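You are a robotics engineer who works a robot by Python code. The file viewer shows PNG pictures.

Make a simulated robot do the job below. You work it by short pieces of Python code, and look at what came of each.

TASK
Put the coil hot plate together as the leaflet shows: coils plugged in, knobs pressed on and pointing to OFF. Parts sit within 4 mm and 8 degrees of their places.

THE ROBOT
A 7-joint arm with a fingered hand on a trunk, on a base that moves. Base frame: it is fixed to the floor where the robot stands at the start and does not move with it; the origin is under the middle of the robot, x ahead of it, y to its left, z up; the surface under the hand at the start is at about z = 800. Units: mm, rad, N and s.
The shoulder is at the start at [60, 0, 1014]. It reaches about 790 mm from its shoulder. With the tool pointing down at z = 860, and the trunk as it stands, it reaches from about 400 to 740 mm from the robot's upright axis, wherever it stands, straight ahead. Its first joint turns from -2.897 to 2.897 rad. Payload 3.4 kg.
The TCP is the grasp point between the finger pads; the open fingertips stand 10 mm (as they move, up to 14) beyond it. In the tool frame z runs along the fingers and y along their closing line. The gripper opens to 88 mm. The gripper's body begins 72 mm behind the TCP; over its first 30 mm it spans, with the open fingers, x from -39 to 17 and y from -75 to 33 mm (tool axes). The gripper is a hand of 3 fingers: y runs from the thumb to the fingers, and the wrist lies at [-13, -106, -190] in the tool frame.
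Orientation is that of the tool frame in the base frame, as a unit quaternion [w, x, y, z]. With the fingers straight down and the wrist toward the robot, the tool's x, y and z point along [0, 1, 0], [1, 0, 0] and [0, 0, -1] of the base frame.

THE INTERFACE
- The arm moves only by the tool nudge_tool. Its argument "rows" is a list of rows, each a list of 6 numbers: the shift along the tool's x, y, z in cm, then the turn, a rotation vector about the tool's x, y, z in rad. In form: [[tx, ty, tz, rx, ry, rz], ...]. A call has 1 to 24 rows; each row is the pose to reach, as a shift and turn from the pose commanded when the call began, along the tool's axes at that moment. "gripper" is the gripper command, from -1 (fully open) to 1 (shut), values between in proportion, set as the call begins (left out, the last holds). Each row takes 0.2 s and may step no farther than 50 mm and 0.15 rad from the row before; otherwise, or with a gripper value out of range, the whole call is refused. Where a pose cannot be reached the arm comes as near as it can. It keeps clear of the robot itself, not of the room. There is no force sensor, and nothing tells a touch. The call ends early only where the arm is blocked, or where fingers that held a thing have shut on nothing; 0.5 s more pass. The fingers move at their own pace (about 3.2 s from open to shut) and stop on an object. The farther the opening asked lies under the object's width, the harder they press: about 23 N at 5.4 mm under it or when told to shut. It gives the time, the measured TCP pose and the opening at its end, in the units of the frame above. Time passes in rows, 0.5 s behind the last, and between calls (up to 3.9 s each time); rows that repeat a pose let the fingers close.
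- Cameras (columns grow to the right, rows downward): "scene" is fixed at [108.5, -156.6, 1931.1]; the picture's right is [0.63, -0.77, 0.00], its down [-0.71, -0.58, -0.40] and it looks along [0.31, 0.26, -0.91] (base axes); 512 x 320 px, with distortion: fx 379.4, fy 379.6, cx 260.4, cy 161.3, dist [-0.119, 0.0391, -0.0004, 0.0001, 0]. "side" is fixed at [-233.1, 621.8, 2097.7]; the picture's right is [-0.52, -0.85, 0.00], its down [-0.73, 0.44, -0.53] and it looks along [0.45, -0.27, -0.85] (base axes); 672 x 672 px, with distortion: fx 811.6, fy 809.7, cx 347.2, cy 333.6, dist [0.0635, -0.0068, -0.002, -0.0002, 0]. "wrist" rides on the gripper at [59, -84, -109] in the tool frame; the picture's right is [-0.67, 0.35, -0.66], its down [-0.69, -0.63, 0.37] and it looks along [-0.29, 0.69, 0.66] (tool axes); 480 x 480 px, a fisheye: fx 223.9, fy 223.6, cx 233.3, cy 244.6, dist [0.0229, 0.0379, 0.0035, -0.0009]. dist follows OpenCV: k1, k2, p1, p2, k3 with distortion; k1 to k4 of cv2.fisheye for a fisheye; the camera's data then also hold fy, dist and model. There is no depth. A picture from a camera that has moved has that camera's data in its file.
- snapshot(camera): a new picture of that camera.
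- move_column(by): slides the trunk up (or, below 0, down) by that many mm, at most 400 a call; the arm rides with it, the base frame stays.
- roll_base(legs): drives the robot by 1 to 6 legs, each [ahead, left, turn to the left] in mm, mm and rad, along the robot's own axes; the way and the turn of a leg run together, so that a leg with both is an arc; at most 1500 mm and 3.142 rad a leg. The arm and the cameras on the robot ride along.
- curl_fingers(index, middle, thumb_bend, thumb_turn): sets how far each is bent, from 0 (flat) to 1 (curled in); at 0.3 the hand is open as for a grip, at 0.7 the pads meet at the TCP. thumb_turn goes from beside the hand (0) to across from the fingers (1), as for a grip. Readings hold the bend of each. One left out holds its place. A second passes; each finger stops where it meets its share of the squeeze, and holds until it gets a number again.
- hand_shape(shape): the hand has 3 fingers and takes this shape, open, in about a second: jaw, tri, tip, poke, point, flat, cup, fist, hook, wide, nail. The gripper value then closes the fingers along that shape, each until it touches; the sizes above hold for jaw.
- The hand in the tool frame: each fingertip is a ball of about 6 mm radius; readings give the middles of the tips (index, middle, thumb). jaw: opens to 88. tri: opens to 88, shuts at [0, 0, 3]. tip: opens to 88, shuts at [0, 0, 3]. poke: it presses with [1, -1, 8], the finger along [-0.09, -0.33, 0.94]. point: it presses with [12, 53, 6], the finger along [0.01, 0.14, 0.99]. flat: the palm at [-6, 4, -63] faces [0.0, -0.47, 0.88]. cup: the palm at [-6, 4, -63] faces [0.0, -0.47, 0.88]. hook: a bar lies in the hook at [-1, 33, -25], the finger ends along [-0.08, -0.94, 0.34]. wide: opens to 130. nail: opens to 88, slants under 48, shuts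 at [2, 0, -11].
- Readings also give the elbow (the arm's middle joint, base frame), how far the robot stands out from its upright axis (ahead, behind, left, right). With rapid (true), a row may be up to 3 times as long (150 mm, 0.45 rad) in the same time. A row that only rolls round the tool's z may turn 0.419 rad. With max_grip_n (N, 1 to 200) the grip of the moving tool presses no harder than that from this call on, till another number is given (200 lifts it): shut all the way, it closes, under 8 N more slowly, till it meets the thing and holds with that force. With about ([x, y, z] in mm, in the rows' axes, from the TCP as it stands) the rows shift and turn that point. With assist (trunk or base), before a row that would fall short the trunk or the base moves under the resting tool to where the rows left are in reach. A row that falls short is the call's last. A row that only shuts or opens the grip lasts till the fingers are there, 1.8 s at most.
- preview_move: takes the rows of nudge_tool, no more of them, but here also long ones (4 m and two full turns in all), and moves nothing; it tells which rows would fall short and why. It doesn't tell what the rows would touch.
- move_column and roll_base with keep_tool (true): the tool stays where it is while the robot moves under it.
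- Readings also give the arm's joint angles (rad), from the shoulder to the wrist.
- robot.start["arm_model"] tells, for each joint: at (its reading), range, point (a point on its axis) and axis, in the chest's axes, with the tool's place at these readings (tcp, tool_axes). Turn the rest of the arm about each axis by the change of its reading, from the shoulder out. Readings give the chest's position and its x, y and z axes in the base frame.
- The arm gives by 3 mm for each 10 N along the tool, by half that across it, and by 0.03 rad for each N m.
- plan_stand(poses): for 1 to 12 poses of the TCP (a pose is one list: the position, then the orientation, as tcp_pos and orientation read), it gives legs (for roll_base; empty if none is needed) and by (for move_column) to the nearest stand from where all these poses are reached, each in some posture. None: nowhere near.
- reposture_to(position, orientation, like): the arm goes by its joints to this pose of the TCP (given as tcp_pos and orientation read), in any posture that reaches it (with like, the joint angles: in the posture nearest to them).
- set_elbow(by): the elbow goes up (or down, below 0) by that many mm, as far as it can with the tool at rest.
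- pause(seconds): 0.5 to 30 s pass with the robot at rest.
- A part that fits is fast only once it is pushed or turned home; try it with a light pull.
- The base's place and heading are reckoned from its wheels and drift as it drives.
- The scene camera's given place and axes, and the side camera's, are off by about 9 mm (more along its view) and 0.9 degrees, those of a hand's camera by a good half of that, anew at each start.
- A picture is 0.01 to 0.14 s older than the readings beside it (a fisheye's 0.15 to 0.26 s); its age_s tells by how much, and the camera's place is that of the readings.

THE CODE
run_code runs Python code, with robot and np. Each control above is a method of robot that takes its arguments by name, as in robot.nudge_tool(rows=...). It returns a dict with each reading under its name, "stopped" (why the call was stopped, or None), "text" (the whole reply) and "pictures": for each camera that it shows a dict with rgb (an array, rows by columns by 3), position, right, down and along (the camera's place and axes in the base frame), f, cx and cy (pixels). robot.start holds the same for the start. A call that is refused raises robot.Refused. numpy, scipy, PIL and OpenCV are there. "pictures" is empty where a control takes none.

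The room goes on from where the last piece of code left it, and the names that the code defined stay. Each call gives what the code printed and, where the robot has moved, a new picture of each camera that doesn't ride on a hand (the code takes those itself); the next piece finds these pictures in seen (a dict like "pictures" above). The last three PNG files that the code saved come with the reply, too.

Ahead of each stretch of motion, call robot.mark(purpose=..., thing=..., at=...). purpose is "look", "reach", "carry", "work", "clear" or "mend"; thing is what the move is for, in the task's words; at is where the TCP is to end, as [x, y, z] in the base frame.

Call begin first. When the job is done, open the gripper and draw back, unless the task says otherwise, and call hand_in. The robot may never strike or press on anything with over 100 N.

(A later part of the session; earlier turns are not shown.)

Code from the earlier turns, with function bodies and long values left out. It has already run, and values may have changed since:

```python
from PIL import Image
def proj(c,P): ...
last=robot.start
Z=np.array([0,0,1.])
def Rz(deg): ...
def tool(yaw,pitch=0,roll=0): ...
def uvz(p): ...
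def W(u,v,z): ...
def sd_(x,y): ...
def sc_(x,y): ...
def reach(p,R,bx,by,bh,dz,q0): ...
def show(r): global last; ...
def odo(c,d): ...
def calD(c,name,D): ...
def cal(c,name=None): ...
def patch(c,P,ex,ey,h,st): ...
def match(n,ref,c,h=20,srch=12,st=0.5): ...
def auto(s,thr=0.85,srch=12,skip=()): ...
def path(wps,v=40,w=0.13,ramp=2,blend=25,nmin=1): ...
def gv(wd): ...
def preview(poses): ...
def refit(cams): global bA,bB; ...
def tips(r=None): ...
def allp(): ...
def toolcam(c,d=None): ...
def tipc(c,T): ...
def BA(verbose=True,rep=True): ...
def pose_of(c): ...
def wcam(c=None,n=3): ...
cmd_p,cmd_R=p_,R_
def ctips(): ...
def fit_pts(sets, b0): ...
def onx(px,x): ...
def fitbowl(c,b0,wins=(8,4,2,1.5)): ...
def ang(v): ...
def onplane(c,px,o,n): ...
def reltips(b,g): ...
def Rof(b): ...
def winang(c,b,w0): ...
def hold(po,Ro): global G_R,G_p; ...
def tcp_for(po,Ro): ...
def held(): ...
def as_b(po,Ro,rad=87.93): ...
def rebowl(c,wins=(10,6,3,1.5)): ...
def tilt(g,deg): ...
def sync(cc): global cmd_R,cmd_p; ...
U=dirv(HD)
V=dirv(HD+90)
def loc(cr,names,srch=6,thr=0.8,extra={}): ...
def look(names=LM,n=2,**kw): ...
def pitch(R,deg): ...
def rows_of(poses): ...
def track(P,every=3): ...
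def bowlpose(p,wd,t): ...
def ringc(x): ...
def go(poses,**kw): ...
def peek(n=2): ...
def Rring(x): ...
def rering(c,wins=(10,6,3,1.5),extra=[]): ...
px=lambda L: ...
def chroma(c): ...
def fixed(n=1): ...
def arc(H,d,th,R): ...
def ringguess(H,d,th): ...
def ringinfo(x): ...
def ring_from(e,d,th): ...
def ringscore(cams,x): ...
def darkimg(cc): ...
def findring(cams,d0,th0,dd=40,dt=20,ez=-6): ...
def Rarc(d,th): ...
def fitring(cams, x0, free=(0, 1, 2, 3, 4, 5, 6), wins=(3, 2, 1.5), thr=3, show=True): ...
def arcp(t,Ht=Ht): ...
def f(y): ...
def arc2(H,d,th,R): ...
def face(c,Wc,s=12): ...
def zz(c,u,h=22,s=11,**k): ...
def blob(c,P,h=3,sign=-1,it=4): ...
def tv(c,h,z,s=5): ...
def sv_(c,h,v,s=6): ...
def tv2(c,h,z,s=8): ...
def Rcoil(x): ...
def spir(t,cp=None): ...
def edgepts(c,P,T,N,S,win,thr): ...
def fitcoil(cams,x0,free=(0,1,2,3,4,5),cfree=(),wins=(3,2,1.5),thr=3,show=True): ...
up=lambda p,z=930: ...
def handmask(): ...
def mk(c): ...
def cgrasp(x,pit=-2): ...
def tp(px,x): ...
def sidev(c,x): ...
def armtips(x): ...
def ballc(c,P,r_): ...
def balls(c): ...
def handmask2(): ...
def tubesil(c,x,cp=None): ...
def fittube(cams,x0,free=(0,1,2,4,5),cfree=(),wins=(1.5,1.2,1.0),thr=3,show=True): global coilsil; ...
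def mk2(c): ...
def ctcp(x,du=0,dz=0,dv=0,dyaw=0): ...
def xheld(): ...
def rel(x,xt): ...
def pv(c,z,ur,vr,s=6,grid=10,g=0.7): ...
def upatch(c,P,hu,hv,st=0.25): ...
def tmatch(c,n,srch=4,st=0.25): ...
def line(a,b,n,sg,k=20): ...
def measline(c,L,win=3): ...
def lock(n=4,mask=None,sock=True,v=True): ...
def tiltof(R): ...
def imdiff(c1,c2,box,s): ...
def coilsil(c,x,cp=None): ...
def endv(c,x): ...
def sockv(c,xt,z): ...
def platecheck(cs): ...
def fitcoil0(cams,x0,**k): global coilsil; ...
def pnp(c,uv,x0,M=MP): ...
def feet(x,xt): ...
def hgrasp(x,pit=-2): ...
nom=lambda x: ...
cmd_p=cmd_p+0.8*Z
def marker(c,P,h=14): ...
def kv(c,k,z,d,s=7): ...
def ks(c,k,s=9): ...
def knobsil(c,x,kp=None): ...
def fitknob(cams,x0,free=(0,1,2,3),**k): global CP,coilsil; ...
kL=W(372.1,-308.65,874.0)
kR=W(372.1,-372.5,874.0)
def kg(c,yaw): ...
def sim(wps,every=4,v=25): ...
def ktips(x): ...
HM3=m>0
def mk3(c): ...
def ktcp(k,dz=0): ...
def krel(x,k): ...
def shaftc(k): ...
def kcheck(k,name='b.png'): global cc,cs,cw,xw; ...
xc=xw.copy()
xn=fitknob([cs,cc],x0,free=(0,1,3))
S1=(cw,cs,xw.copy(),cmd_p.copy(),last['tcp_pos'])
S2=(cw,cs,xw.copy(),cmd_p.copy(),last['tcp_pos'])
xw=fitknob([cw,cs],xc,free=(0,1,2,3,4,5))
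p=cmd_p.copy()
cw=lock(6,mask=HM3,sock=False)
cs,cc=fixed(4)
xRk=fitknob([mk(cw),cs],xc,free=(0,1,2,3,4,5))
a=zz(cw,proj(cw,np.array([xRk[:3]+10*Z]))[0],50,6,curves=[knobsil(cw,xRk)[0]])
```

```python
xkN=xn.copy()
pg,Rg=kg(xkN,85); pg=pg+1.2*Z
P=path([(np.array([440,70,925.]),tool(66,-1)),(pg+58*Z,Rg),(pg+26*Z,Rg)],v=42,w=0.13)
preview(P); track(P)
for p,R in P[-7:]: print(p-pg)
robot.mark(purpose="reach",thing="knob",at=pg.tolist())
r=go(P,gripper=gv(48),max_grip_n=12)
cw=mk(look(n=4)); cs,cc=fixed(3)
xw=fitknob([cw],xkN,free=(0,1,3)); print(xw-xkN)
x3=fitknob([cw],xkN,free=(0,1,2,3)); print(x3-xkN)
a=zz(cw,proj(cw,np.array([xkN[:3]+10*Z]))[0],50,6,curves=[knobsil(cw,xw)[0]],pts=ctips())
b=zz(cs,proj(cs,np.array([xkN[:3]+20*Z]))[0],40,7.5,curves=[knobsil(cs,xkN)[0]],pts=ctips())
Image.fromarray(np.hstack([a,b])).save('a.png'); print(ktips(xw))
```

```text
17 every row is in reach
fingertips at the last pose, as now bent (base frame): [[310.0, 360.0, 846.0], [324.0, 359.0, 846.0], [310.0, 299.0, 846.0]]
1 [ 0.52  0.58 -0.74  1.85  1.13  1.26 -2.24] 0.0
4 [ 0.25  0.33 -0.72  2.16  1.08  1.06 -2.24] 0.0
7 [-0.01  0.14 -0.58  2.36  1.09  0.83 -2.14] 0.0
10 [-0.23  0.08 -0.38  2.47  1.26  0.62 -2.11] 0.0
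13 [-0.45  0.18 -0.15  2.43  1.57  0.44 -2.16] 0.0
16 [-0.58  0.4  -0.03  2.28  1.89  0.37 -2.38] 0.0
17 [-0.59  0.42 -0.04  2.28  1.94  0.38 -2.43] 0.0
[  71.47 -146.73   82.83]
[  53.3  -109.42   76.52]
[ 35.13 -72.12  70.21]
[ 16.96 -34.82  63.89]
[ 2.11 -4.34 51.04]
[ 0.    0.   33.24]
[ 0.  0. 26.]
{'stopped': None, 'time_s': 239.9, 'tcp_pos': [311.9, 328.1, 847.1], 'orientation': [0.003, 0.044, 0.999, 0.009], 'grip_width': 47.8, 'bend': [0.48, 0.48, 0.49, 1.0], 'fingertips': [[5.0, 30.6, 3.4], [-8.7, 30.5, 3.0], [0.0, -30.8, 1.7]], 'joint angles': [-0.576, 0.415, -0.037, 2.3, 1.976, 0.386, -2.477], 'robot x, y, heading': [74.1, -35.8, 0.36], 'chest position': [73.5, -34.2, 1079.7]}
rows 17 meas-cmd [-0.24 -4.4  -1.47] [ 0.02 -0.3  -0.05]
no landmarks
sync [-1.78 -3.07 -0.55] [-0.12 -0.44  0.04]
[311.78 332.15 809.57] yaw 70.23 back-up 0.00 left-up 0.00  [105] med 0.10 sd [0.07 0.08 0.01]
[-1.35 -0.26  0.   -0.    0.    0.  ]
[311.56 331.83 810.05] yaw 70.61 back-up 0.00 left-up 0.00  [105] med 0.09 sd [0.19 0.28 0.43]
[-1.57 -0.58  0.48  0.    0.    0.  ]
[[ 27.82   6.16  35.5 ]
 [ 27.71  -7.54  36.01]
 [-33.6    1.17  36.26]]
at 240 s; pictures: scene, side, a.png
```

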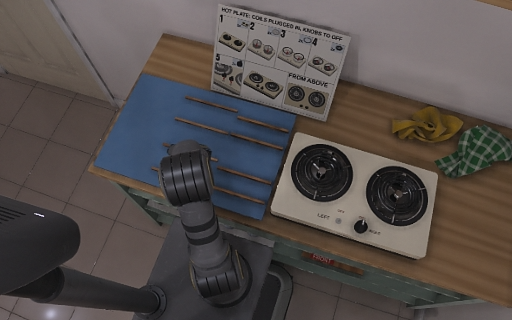

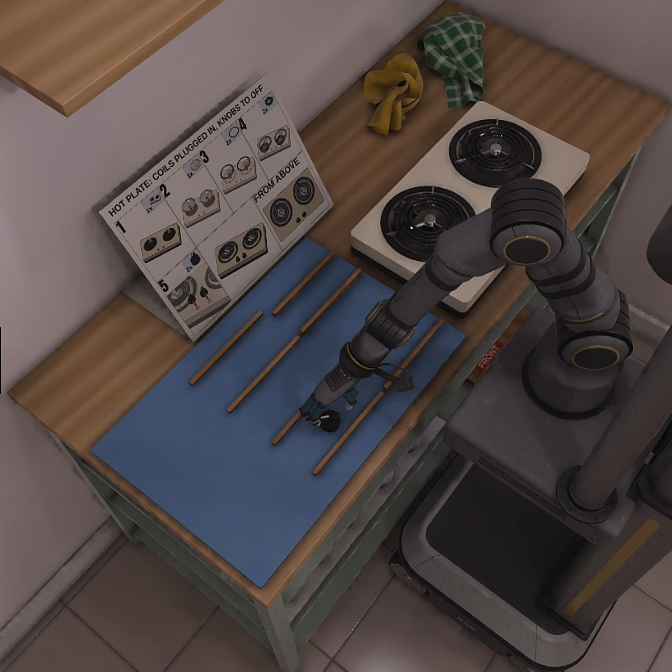

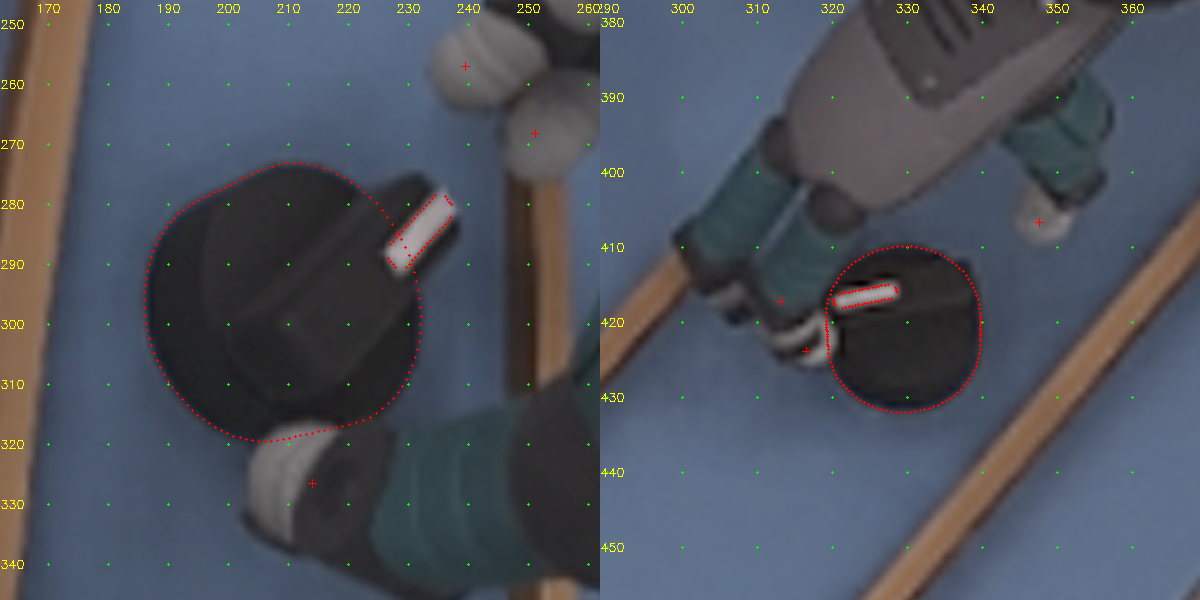

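```python
pg,Rg=kg(xw,85); pg=pg+1.0*Z
r=go(path([(pg+20*Z,Rg),(pg,Rg)],v=8,blend=4,nmin=5))
cw=mk(peek(4)); cs,cc=fixed(3)
xw=fitknob([cw],xw,free=(0,1,3)); print(xw-xkN)
x3=fitknob([cw],xw,free=(0,1,2,3)); print(x3-xkN)
a=zz(cw,proj(cw,np.array([xkN[:3]+10*Z]))[0],50,6,curves=[knobsil(cw,xw)[0]],pts=ctips())
b=zz(cs,proj(cs,np.array([xkN[:3]+20*Z]))[0],40,7.5,curves=[knobsil(cs,xkN)[0]],pts=ctips())
Image.fromarray(np.hstack([a,b])).save('a.png'); print(ktips(xw)); print(ktips(x3))
```

```text
{'stopped': None, 'time_s': 241.5, 'tcp_pos': [312.8, 332.8, 822.3], 'orientation': [-0.002, 0.043, 0.999, 0.01], 'grip_width': 47.8, 'bend': [0.48, 0.48, 0.49, 1.0], 'fingertips': [[5.0, 30.6, 3.4], [-8.7, 30.5, 3.0], [0.0, -30.8, 1.7]], 'joint angles': [-0.597, 0.518, -0.059, 2.258, 2.079, 0.431, -2.576], 'robot x, y, heading': [74.1, -35.8, 0.36], 'chest position': [73.6, -34.1, 1079.7]}
rows 6 meas-cmd [ 2.02  0.57 -0.07] [0.16 0.27 0.07]
sync [2.34 1.13 0.29] [-0.02  0.21  0.05]
[312.29 332.61 809.57] yaw 155039993593258.00 back-up 0.00 left-up 0.00  [45] med 0.09 sd [0.07 0.1  0.  ]
[-8.42e-01  2.01e-01  0.00e+00  2.71e+12  0.00e+00  0.00e+00]
[312.33 332.67 809.47] yaw -2200537435284982988800.00 back-up 0.00 left-up 0.00  [45] med 0.10 sd [0.93 1.47 2.37]
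[-8.03e-01  2.60e-01 -9.59e-02 -3.84e+19  0.00e+00  0.00e+00]
[[ 31.48   4.25  10.22]
 [ 31.37  -9.45  10.57]
 [-29.94  -0.75  10.87]]
[[ 31.41   4.29  10.32]
 [ 31.31  -9.41  10.67]
 [-30.01  -0.72  10.97]]
at 241 s; pictures: scene, side, a.png
```

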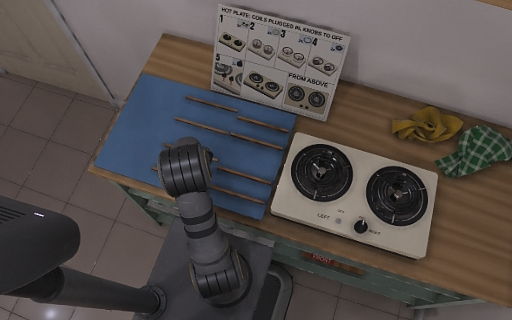

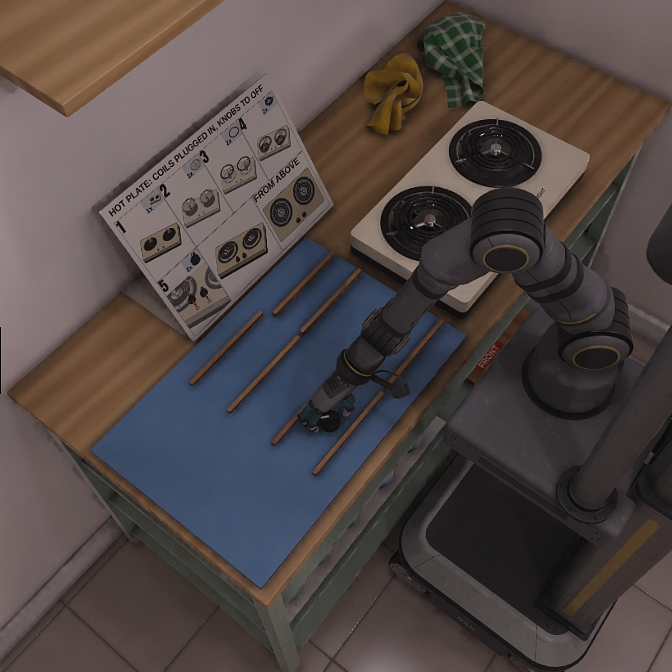

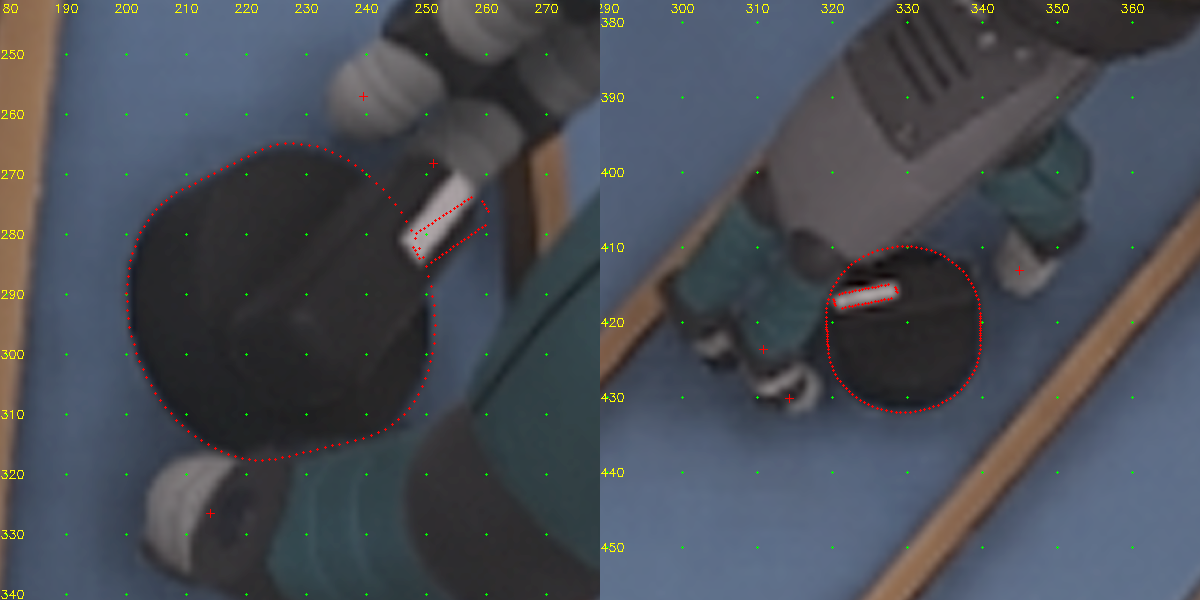

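```python
xw[3]=xkN[3]
p=cmd_p-0.8*Z-0.5*cmd_R[:,1]
r=go([(p,cmd_R)]*4,gripper=1,max_grip_n=12)
cw=mk3(peek(4)); cs,cc=fixed(3)
x0=xw.copy()
xw=fitknob([cw],x0,free=(0,1,2,3,4,5)); print(xw-x0)
a=zz(cw,proj(cw,np.array([xkN[:3]+10*Z]))[0],50,6,curves=[knobsil(cw,xw)[0]],pts=ctips())
b=zz(cs,proj(cs,np.array([xkN[:3]+20*Z]))[0],40,7.5,curves=[knobsil(cs,xkN)[0]],pts=ctips())
Image.fromarray(np.hstack([a,b])).save('a.png'); print(ktips(xw))
```

```text
{'stopped': None, 'time_s': 243.4, 'tcp_pos': [311.5, 331.9, 822.1], 'orientation': [-0.002, 0.043, 0.999, 0.01], 'grip_width': 27.8, 'bend': [0.58, 0.58, 0.56, 1.0], 'fingertips': [[6.1, 19.0, 3.0], [-9.0, 19.4, 3.0], [1.2, -21.3, 2.2]], 'joint angles': [-0.599, 0.52, -0.061, 2.26, 2.086, 0.435, -2.583], 'robot x, y, heading': [74.1, -35.8, 0.36], 'chest position': [73.6, -34.1, 1079.7]}
rows 4 meas-cmd [-1.58 -0.97  0.25] [0.18 0.06 0.03]
sync [-1.24 -0.82  0.44] [ 0.    0.12 -0.04]
[311.89 331.31 809.77] yaw 70.98 back-up -0.26 left-up -0.83  [103] med 0.11 sd [0.18 0.31 0.32]
[-0.4  -1.31  0.2   0.01  0.01 -0.01]
[[ 19.78   6.24   9.88]
 [ 20.18  -8.86   9.8 ]
 [-20.53   1.33   9.98]]
at 243 s; pictures: scene, side, a.png
```

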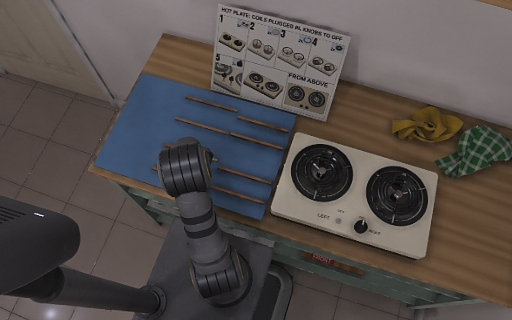

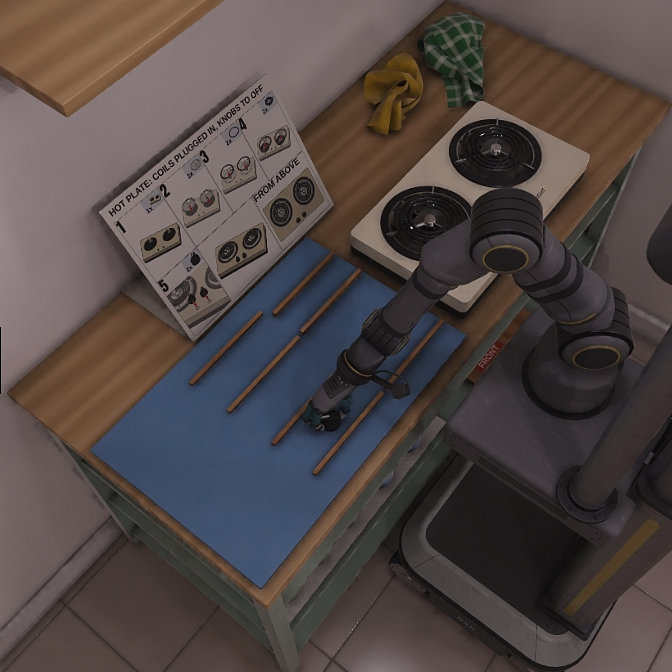

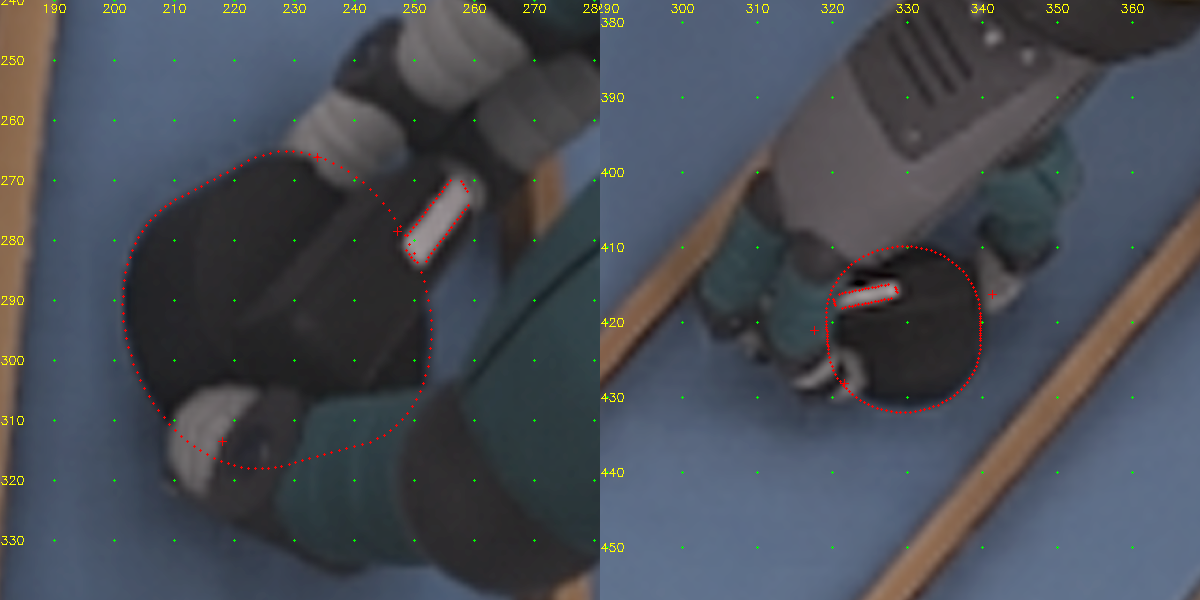

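```python
xw[4]*=0.5; xw[5]*=0.5
hold(xw[:3],Rcoil(xw))
pe,Re=ktcp(kL,20)
P=path([(cmd_p+60*Z,cmd_R),(np.array([430,90,930.]),tool(60,-1)),(pe+24*Z,Re),(pe,Re)],v=38,w=0.12,ramp=3,blend=20)
preview(P); track(P)
for p,R in P[:5]+P[-6:]: print(p-pe, round(ang(R[:,1]),1))
robot.mark(purpose="carry",thing="knob",at=ktcp(kL,0)[0].tolist())
r=go(P)
kcheck(kL); print(ktips(xw)); Image.fromarray(cw['rgb']).resize((960,960)).save('c.png')
```

```text
20 every row is in reach
fingertips at the last pose, as now bent (base frame): [[469.0, -142.0, 901.0], [478.0, -155.0, 901.0], [439.0, -169.0, 901.0]]
1 [-0.59  0.48 -0.05  2.27  2.05  0.41 -2.54] 0.0
4 [-0.49  0.24 -0.03  2.36  1.64  0.37 -2.15] 0.0
7 [-0.31  0.07 -0.2   2.5   1.44  0.47 -2.08] 0.0
10 [-0.12  0.   -0.4   2.49  1.18  0.6  -2.  ] 0.0
13 [ 0.07  0.04 -0.59  2.44  1.09  0.73 -2.06] 0.0
16 [ 0.26  0.21 -0.74  2.28  1.12  0.9  -2.14] 0.0
19 [ 0.39  0.39 -0.75  2.17  1.23  0.99 -2.22] 0.0
20 [ 0.4   0.4  -0.74  2.17  1.25  0.99 -2.24] 0.0
[-145.61  489.62  -75.01] 85.0
[-145.61  489.62  -56.56] 85.0
[-144.31  486.96  -31.39] 84.7
[-131.8   461.34  -18.66] 82.1
[-116.01  428.99  -12.29] 78.7
[-9.76 88.04 23.81] 43.6
[-5.73 51.72 23.89] 39.9
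[-1.74 15.66 23.69] 36.2
[-0.22  1.95 14.29] 34.8
[-0.    0.    4.04] 34.6
[ 0.  0. -0.] 34.6
{'stopped': None, 'time_s': 248.6, 'tcp_pos': [455.5, -157.4, 903.5], 'orientation': [-0.001, 0.465, 0.885, 0.015], 'grip_width': 27.7, 'bend': [0.58, 0.58, 0.56, 1.0], 'fingertips': [[5.6, 19.7, 3.8], [-9.0, 19.4, 3.0], [1.9, -20.9, 2.5]], 'joint angles': [0.401, 0.407, -0.738, 2.18, 1.258, 0.988, -2.25], 'robot x, y, heading': [74.1, -35.8, 0.36], 'chest position': [72.4, -34.2, 1079.3]}
rows 20 meas-cmd [-1.94  0.17 -3.03] [ 0.34 -0.12 -0.06]
sync [-1.04  0.38 -2.79] [ 0.17 -0.12 -0.01]
lock ['tLEFT'] 39 [ 1.9  -1.18 -0.2 ] [-0.01  0.16  0.04] med 0.31
sync [0.98 0.5  1.56] [-0.    0.14  0.09]
[ 456.89 -156.86  892.09] yaw 18.35 back-up -0.57 left-up -0.63  [94] med 0.11 sd [0.61 0.17 0.5 ]
knob uvz [ 0.38  1.06 18.09] yaw -2.3
[ 457.17 -156.9   891.44] yaw 17.24 back-up -1.23 left-up -0.83  [94, 149] med 0.30 sd [0.23 0.1  0.22]
knob uvz [ 0.63  0.93 17.44] yaw -3.4
slip [ 0.36  0.05 -1.33]
[[ 20.08   5.7   10.58]
 [ 19.77  -8.91  11.15]
 [-20.53   1.98  10.93]]
at 249 s; pictures: scene, side, b.png, c.png
```

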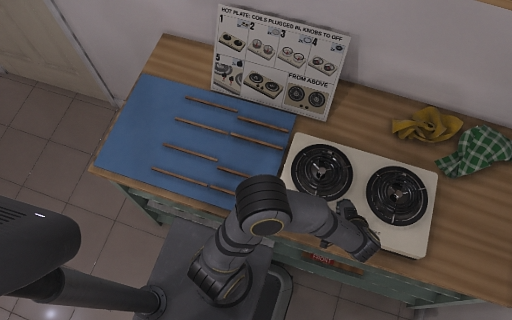

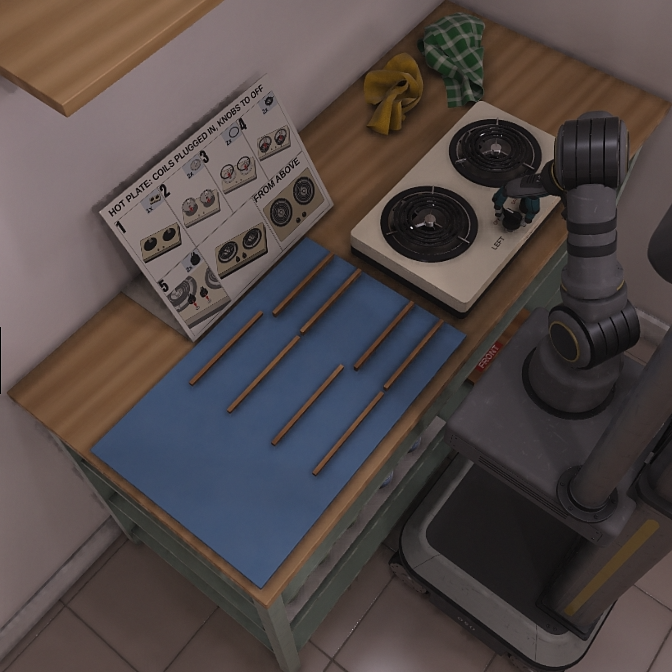

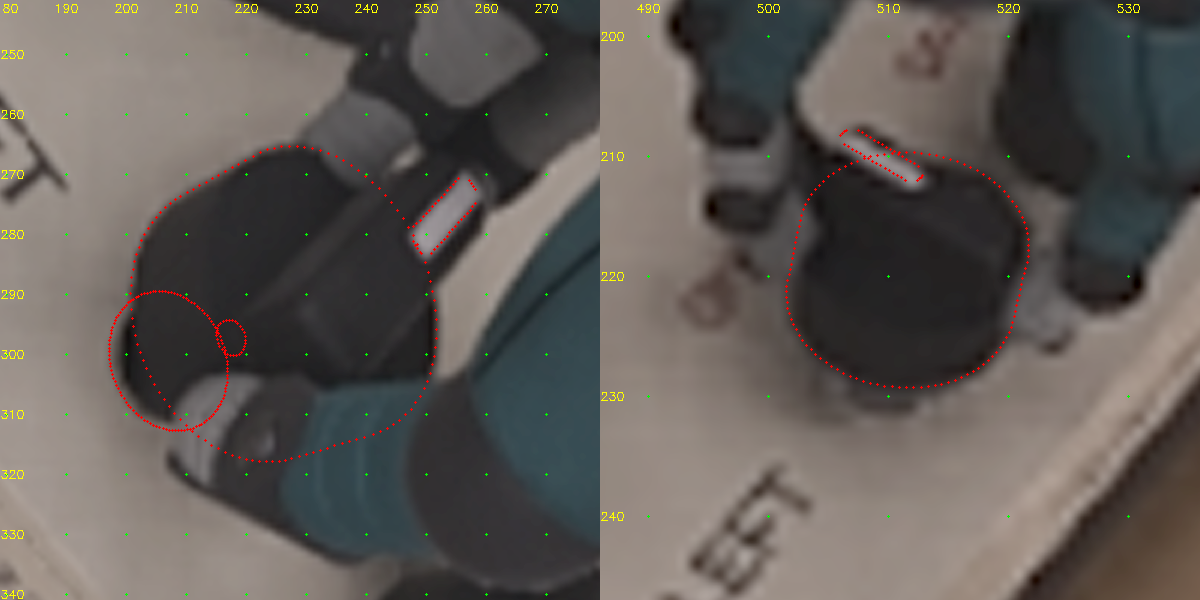

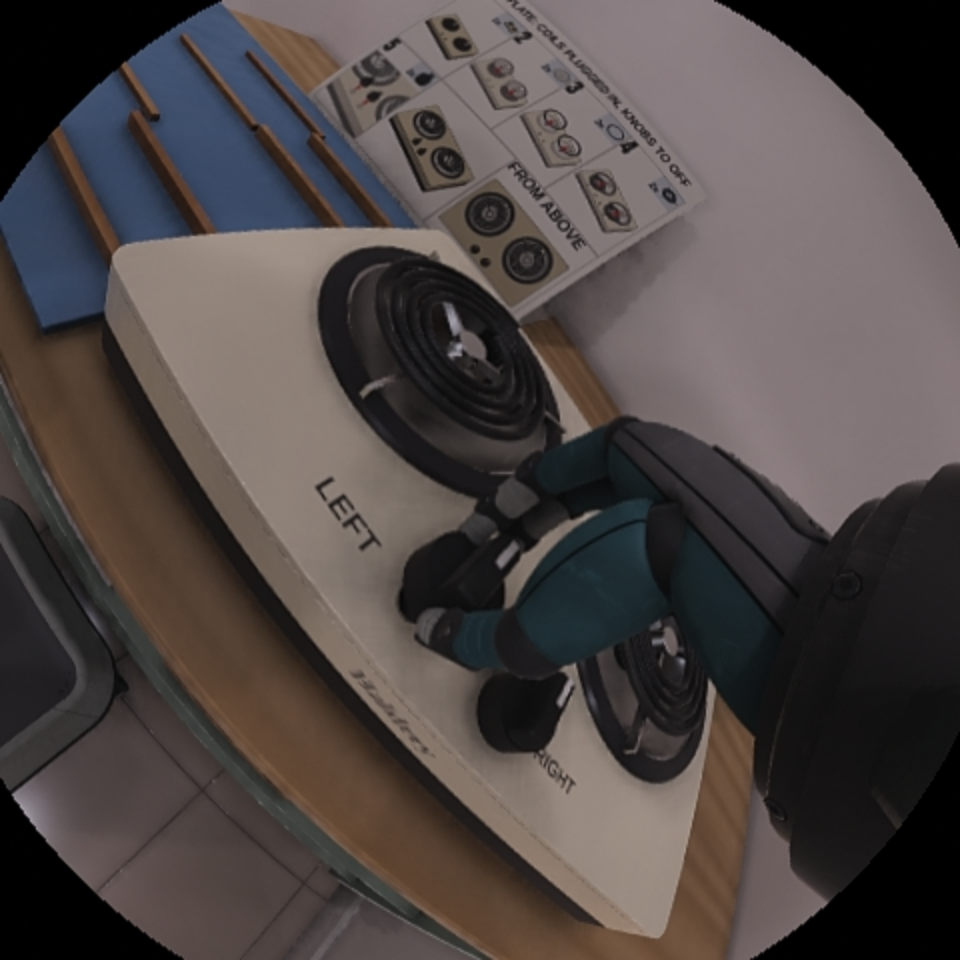

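```python
xt=fitknob([cw],xRk,free=(0,1,3)); krel(xt,kR)
xt=fitknob([cw],xRk,free=(0,1,2,3)); krel(xt,kR)
x1=fitknob([cw],xw,free=(0,1,2,3,4,5),wins=(2,1.5,1.2)); krel(x1,kL)
a=zz(cw,proj(cw,np.array([xRk[:3]+10*Z]))[0],40,7.5,curves=[knobsil(cw,xRk)[0]])
b=zz(cw,proj(cw,np.array([x1[:3]+10*Z]))[0],40,7.5,curves=[knobsil(cw,x1)[0]]+shaftc(kL),g=0.5)
Image.fromarray(np.hstack([a,b])).save('a.png')
```

```text
[ 479.42 -218.13  874.27] yaw 20.70 back-up 0.19 left-up -0.19  [114] med 0.15 sd [0.09 0.09 0.02]
knob uvz [-0.08 -0.36  0.27] yaw 0.1
[ 480.08 -218.54  873.51] yaw 20.34 back-up 0.19 left-up -0.19  [114] med 0.11 sd [0.42 0.27 0.48]
knob uvz [ 0.39 -0.98 -0.49] yaw -0.3
[ 456.9  -156.87  892.03] yaw 18.10 back-up -0.74 left-up -0.65  [91] med 0.10 sd [0.61 0.17 0.5 ]
knob uvz [ 0.39  1.06 18.03] yaw -2.5
at 249 s; pictures: a.png
```

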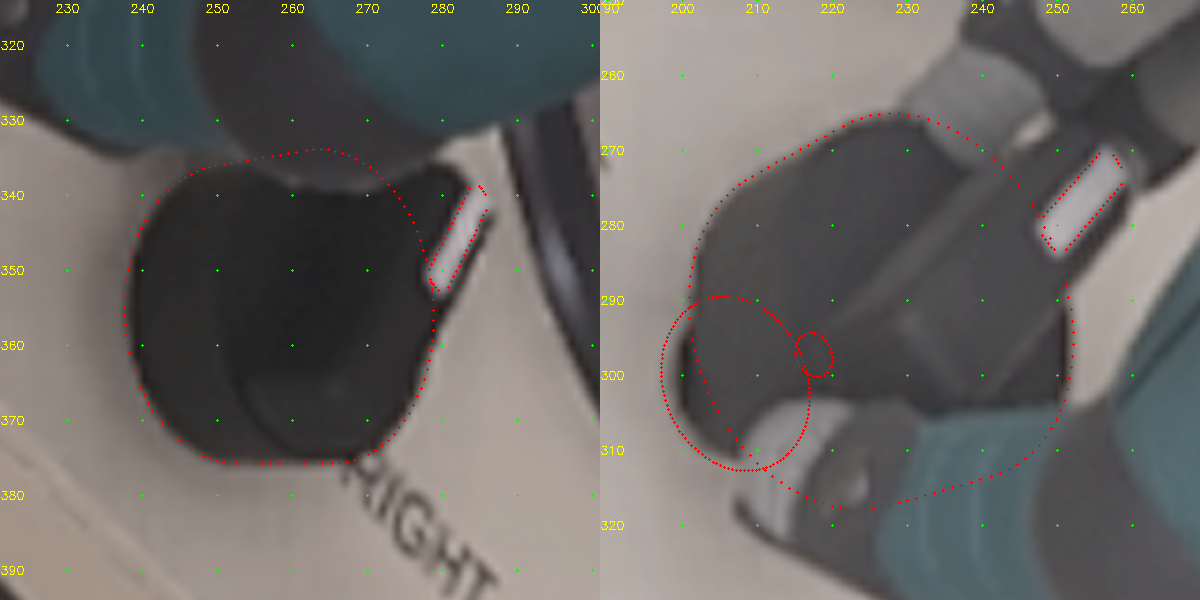

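```python
xm=(x1+xw)/2; hold(xm[:3],Rcoil(xm))
kt=kL-0.1*U-0.25*V
r=go(path([ktcp(kt,14.3)],v=2,w=0.02,nmin=4))
kcheck(kL); print(ktips(xw))
```

```text
{'stopped': None, 'time_s': 250.2, 'tcp_pos': [456.7, -158.6, 901.3], 'orientation': [0.0, 0.443, 0.896, 0.026], 'grip_width': 27.6, 'bend': [0.58, 0.58, 0.56, 1.0], 'fingertips': [[5.6, 19.7, 3.8], [-9.0, 19.4, 3.0], [1.9, -20.9, 2.5]], 'joint angles': [0.442, 0.45, -0.721, 2.143, 1.26, 1.052, -2.29], 'robot x, y, heading': [74.1, -35.8, 0.36], 'chest position': [72.5, -34.2, 1079.3]}
rows 6 meas-cmd [-0.39 -0.3  -0.57] [ 0.2  -0.16 -0.26]
sync [-0.51 -1.01 -0.58] [ 0.08 -0.1  -0.27]
lock ['tLEFT'] 38 [ 1.76 -2.05  0.63] [-0.01  0.16 -0.04] med 0.28
sync [1.5  1.58 1.31] [0.05 0.15 0.05]
[ 457.71 -157.77  889.34] yaw 21.54 back-up -0.06 left-up 0.38  [95] med 0.10 sd [0.58 0.19 0.49]
knob uvz [ 0.83 -0.07 15.34] yaw 0.9
[ 456.92 -158.04  889.96] yaw 21.51 back-up -0.29 left-up -0.04  [95, 141] med 0.19 sd [0.2  0.1  0.17]
knob uvz [-0.   -0.05 15.96] yaw 0.9
slip [-1.04 -0.02  0.94]
[[ 20.96   5.23   9.82]
 [ 20.64  -9.39  10.25]
 [-19.66   1.5    9.29]]
at 250 s; pictures: scene, side, b.png
```

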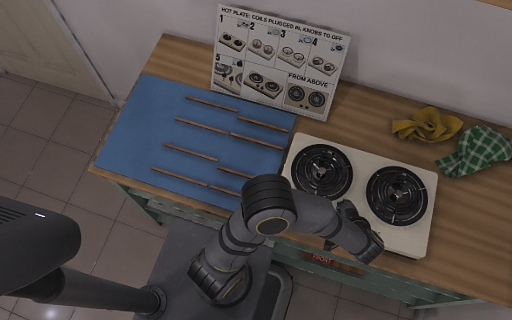

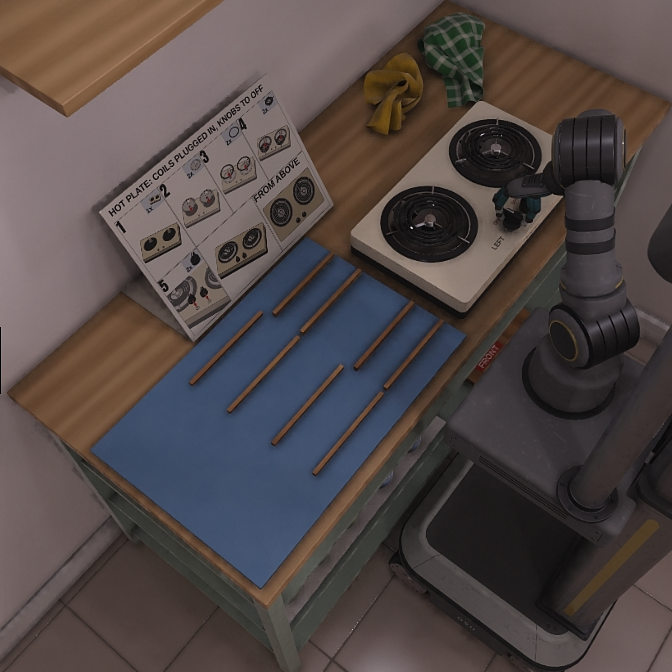

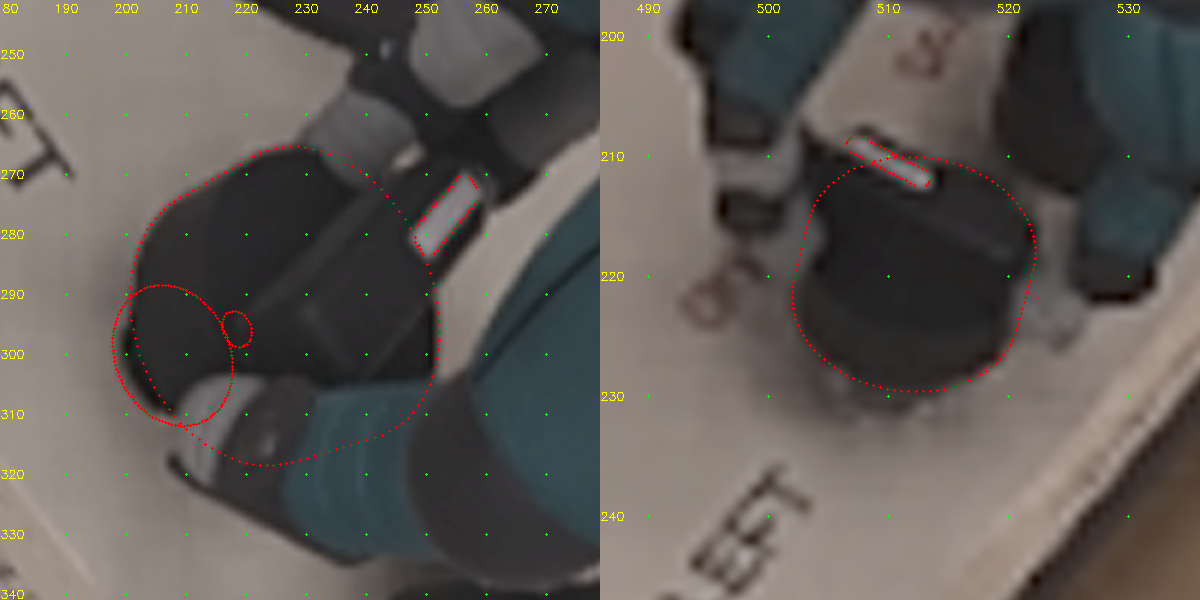

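```python
hold(xw[:3],Rcoil(xw))
p=cmd_p-0.3*U
r=go([(p-d*Z,cmd_R) for d in (1.0,2.4,4.0,5.8,7.8,9.4,10.4,10.7)])
kcheck(kL); print(ktips(xw),cmd_p); T0=(cw,cs,xw.copy(),cmd_p.copy(),last['tcp_pos'])
```

```text
{'stopped': None, 'time_s': 252.1, 'tcp_pos': [457.8, -159.3, 890.5], 'orientation': [0.0, 0.443, 0.896, 0.026], 'grip_width': 27.7, 'bend': [0.58, 0.58, 0.56, 1.0], 'fingertips': [[5.6, 19.7, 3.8], [-9.0, 19.4, 3.0], [1.5, -21.1, 2.1]], 'joint angles': [0.461, 0.489, -0.7, 2.143, 1.299, 1.047, -2.332], 'robot x, y, heading': [74.1, -35.8, 0.36], 'chest position': [72.5, -34.2, 1079.3]}
rows 8 meas-cmd [-0.01 -1.47 -1.4 ] [ 0.07 -0.21 -0.04]
sync [ 0.04 -0.98 -1.79] [ 0.03 -0.16 -0.08]
lock ['tLEFT'] 34 [ 1.04 -2.03 -0.19] [-0.01  0.17  0.01] med 0.13
sync [0.41 1.63 1.34] [0.02 0.15 0.08]
[ 457.57 -157.87  878.61] yaw 23.15 back-up -0.43 left-up 0.35  [104] med 0.10 sd [0.38 0.15 0.35]
knob uvz [ 0.66 -0.12  4.61] yaw 2.6
[ 457.34 -157.98  878.65] yaw 22.86 back-up -0.96 left-up 0.14  [104, 144] med 0.20 sd [0.22 0.11 0.2 ]
knob uvz [ 0.41 -0.15  4.65] yaw 2.3
slip [ 0.07 -0.55 -0.16]
[[ 21.05   5.77   9.99]
 [ 20.73  -8.84  10.41]
 [-19.78   1.63   9.81]] [ 458.26 -157.19  891.44]
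at 252 s; pictures: scene, side, b.png
```

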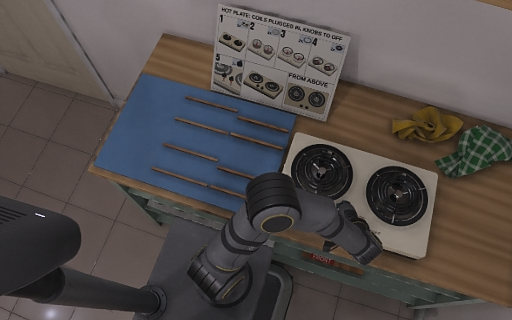

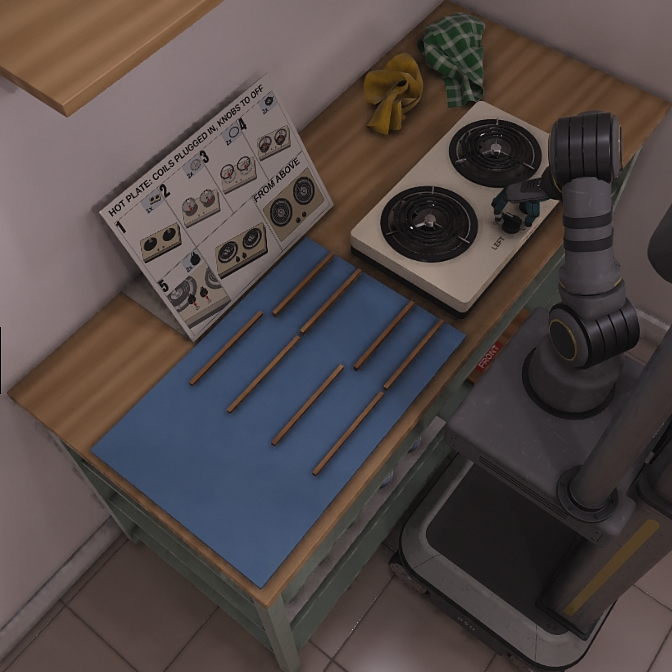

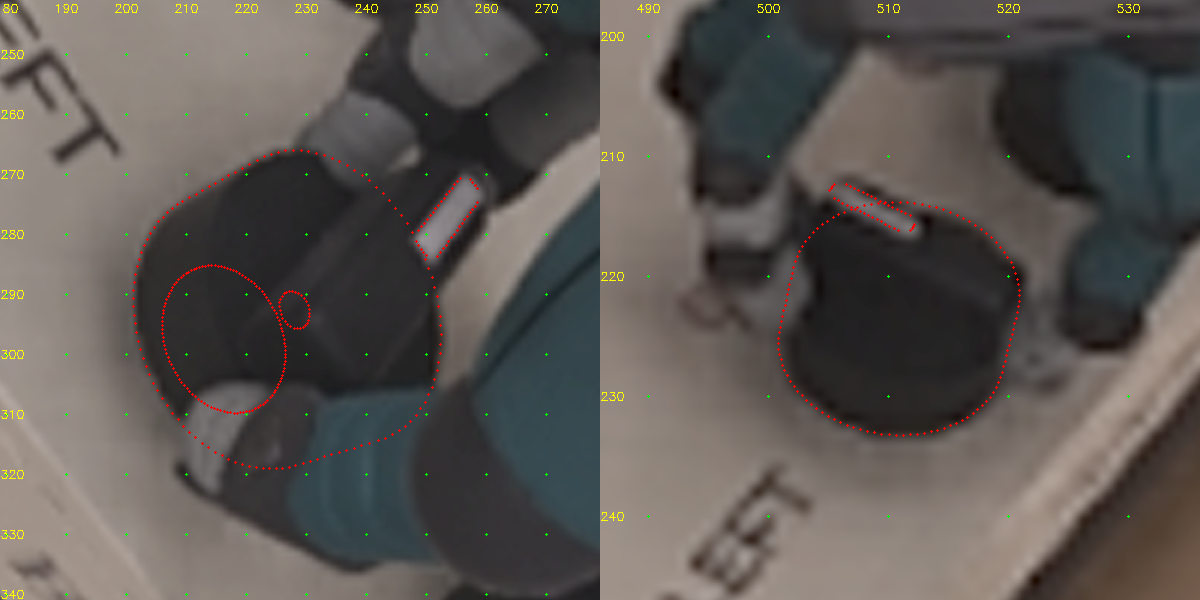

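```python
hold(xw[:3],Rcoil(xw))
p=cmd_p-0.3*U-0.6*V
robot.mark(purpose="work",thing="knob",at=(p-5.5*Z).tolist())
r=go([(p-d*Z,cmd_R) for d in (1.0,2.6,4.4,6.2,8.0,9.6,10.7,11.0)],gripper=1,max_grip_n=22)
kcheck(kL); print(ktips(xw),cmd_p-T0[3]); T1=(cw,cs,xw.copy(),cmd_p.copy(),last['tcp_pos'])
```

```text
{'stopped': None, 'time_s': 254.0, 'tcp_pos': [457.7, -160.3, 884.1], 'orientation': [0.002, 0.444, 0.895, 0.026], 'grip_width': 25.6, 'bend': [0.59, 0.59, 0.56, 1.0], 'fingertips': [[5.6, 19.7, 3.8], [-9.3, 17.0, 3.1], [0.9, -20.6, 1.5]], 'joint angles': [0.471, 0.508, -0.689, 2.138, 1.316, 1.049, -2.349], 'robot x, y, heading': [74.1, -35.8, 0.36], 'chest position': [72.3, -34.8, 1079.6]}
rows 8 meas-cmd [-0.49 -2.45  3.66] [-0.07 -0.41 -0.21]
sync [-0.93 -1.87  4.06] [-0.09 -0.27 -0.08]
lock ['tLEFT'] 34 [ 0.82 -1.88  0.09] [-0.07  0.07 -0.06] med 0.3
sync [0.66 1.7  1.16] [0.1  0.05 0.04]
[ 457.92 -157.85  873.68] yaw 22.75 back-up 1.98 left-up 0.36  [104] med 0.10 sd [0.37 0.14 0.34]
knob uvz [ 1.01 -0.23 -0.32] yaw 2.2
[ 457.02 -158.18  874.33] yaw 22.56 back-up 0.41 left-up 0.00  [103, 148] med 0.17 sd [0.24 0.12 0.18]
knob uvz [ 0.04 -0.22  0.33] yaw 2.0
slip [0.2  0.61 1.46]
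[[ 20.66   5.27   8.58]
 [ 17.94  -9.65   8.82]
 [-19.7    0.52   8.9 ]] [-0.34 -0.84 -5.77]
at 254 s; pictures: scene, side, b.png
```

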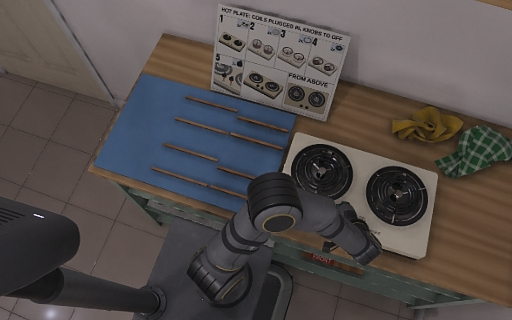

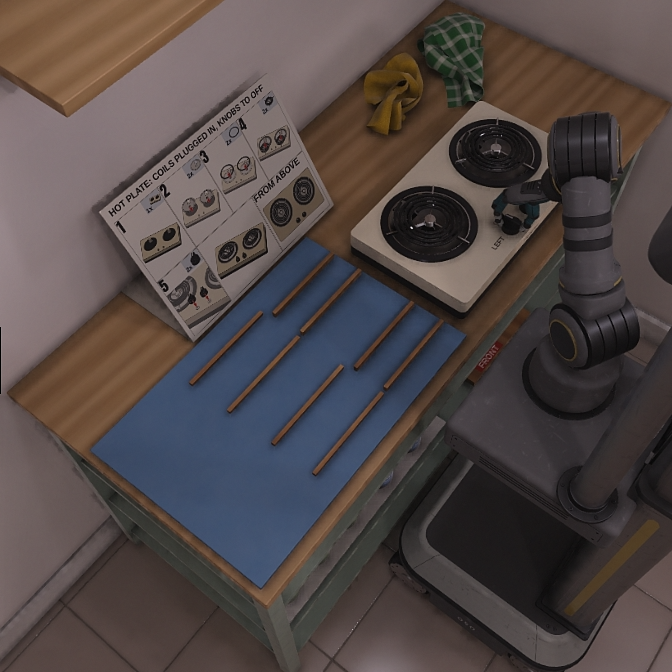

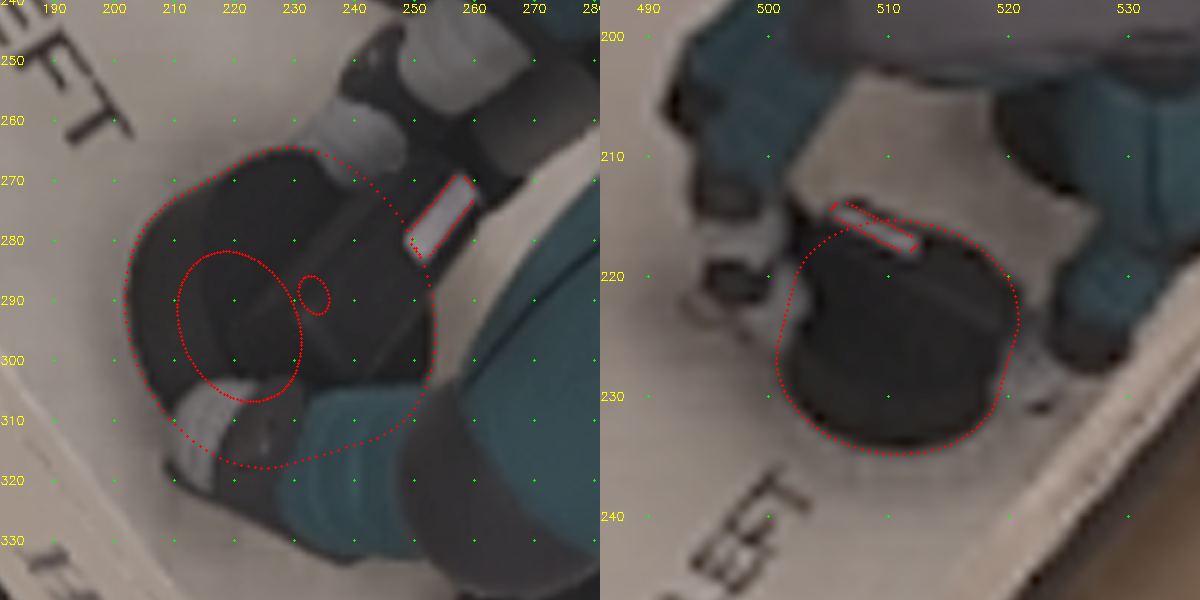

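```python
p=cmd_p.copy()
robot.mark(purpose="work",thing="knob",at=(p+3.5*Z).tolist())
r=go([(p+d*Z,cmd_R) for d in (1.8,3.7,5.1)])
p=cmd_p.copy()
r=go([(p+d*Z,cmd_R) for d in (0.3,0.8,1.8,2.8,3.8,4.8,5.5,5.9,6.0)],gripper=1,max_grip_n=2)
cw=lock(6,mask=HM3,sock=False); cs,cc=fixed(4)
xw=fitknob([cw,cs],T1[2],free=(0,1,2,3,4,5)); krel(xw,kL)
print(ktips(xw), cmd_p-T1[3]); T2=(cw,cs,xw.copy(),cmd_p.copy(),last['tcp_pos'])
Image.fromarray(np.hstack([imdiff(T1[1],cs,(487,200,537,250),12),imdiff(T1[0],cw,(180,240,280,340),6)])).save('a.png')
```

```text
{'stopped': None, 'time_s': 255.0, 'tcp_pos': [457.6, -159.5, 885.1], 'orientation': [0.0, 0.444, 0.896, 0.027], 'grip_width': 24.5, 'bend': [0.59, 0.59, 0.56, 1.0], 'fingertips': [[5.6, 19.7, 3.8], [-9.3, 17.0, 3.1], [0.9, -20.6, 1.5]], 'joint angles': [0.469, 0.503, -0.691, 2.14, 1.307, 1.049, -2.342], 'robot x, y, heading': [74.1, -35.8, 0.36], 'chest position': [71.5, -34.3, 1078.9]}
rows 3 meas-cmd [-0.31 -1.47 -5.67] [ 0.12 -0.04 -0.11]
{'stopped': None, 'time_s': 257.0, 'tcp_pos': [455.9, -161.0, 887.0], 'orientation': [-0.001, 0.443, 0.896, 0.026], 'grip_width': 28.9, 'bend': [0.57, 0.57, 0.56, 1.0], 'fingertips': [[5.4, 19.9, 3.0], [-10.3, 20.8, 3.4], [0.4, -22.4, 2.7]], 'joint angles': [0.468, 0.494, -0.693, 2.143, 1.299, 1.047, -2.335], 'robot x, y, heading': [74.1, -35.8, 0.36], 'chest position': [72.0, -34.5, 1079.0]}
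rows 9 meas-cmd [-2.01 -2.97 -9.77] [ 0.07  0.11 -0.  ]
sync [-1.42 -2.53 -9.17] [-0.05  0.13 -0.12]
lock ['tLEFT'] 35 [ 0.6  -2.38  1.14] [-0.05  0.15 -0.05] med 0.35
sync [1.17 2.5  0.41] [0.08 0.13 0.06]
[ 456.66 -158.32  874.21] yaw 22.41 back-up -1.40 left-up 0.35  [110, 150] med 0.10 sd [0.19 0.1  0.16]
knob uvz [-0.35 -0.21  0.21] yaw 1.8
[[ 20.96   5.07  11.79]
 [ 21.9  -10.62  11.03]
 [-21.31   0.06  10.13]] [-0.25 -0.03  2.33]
at 257 s; pictures: scene, side, a.png
```

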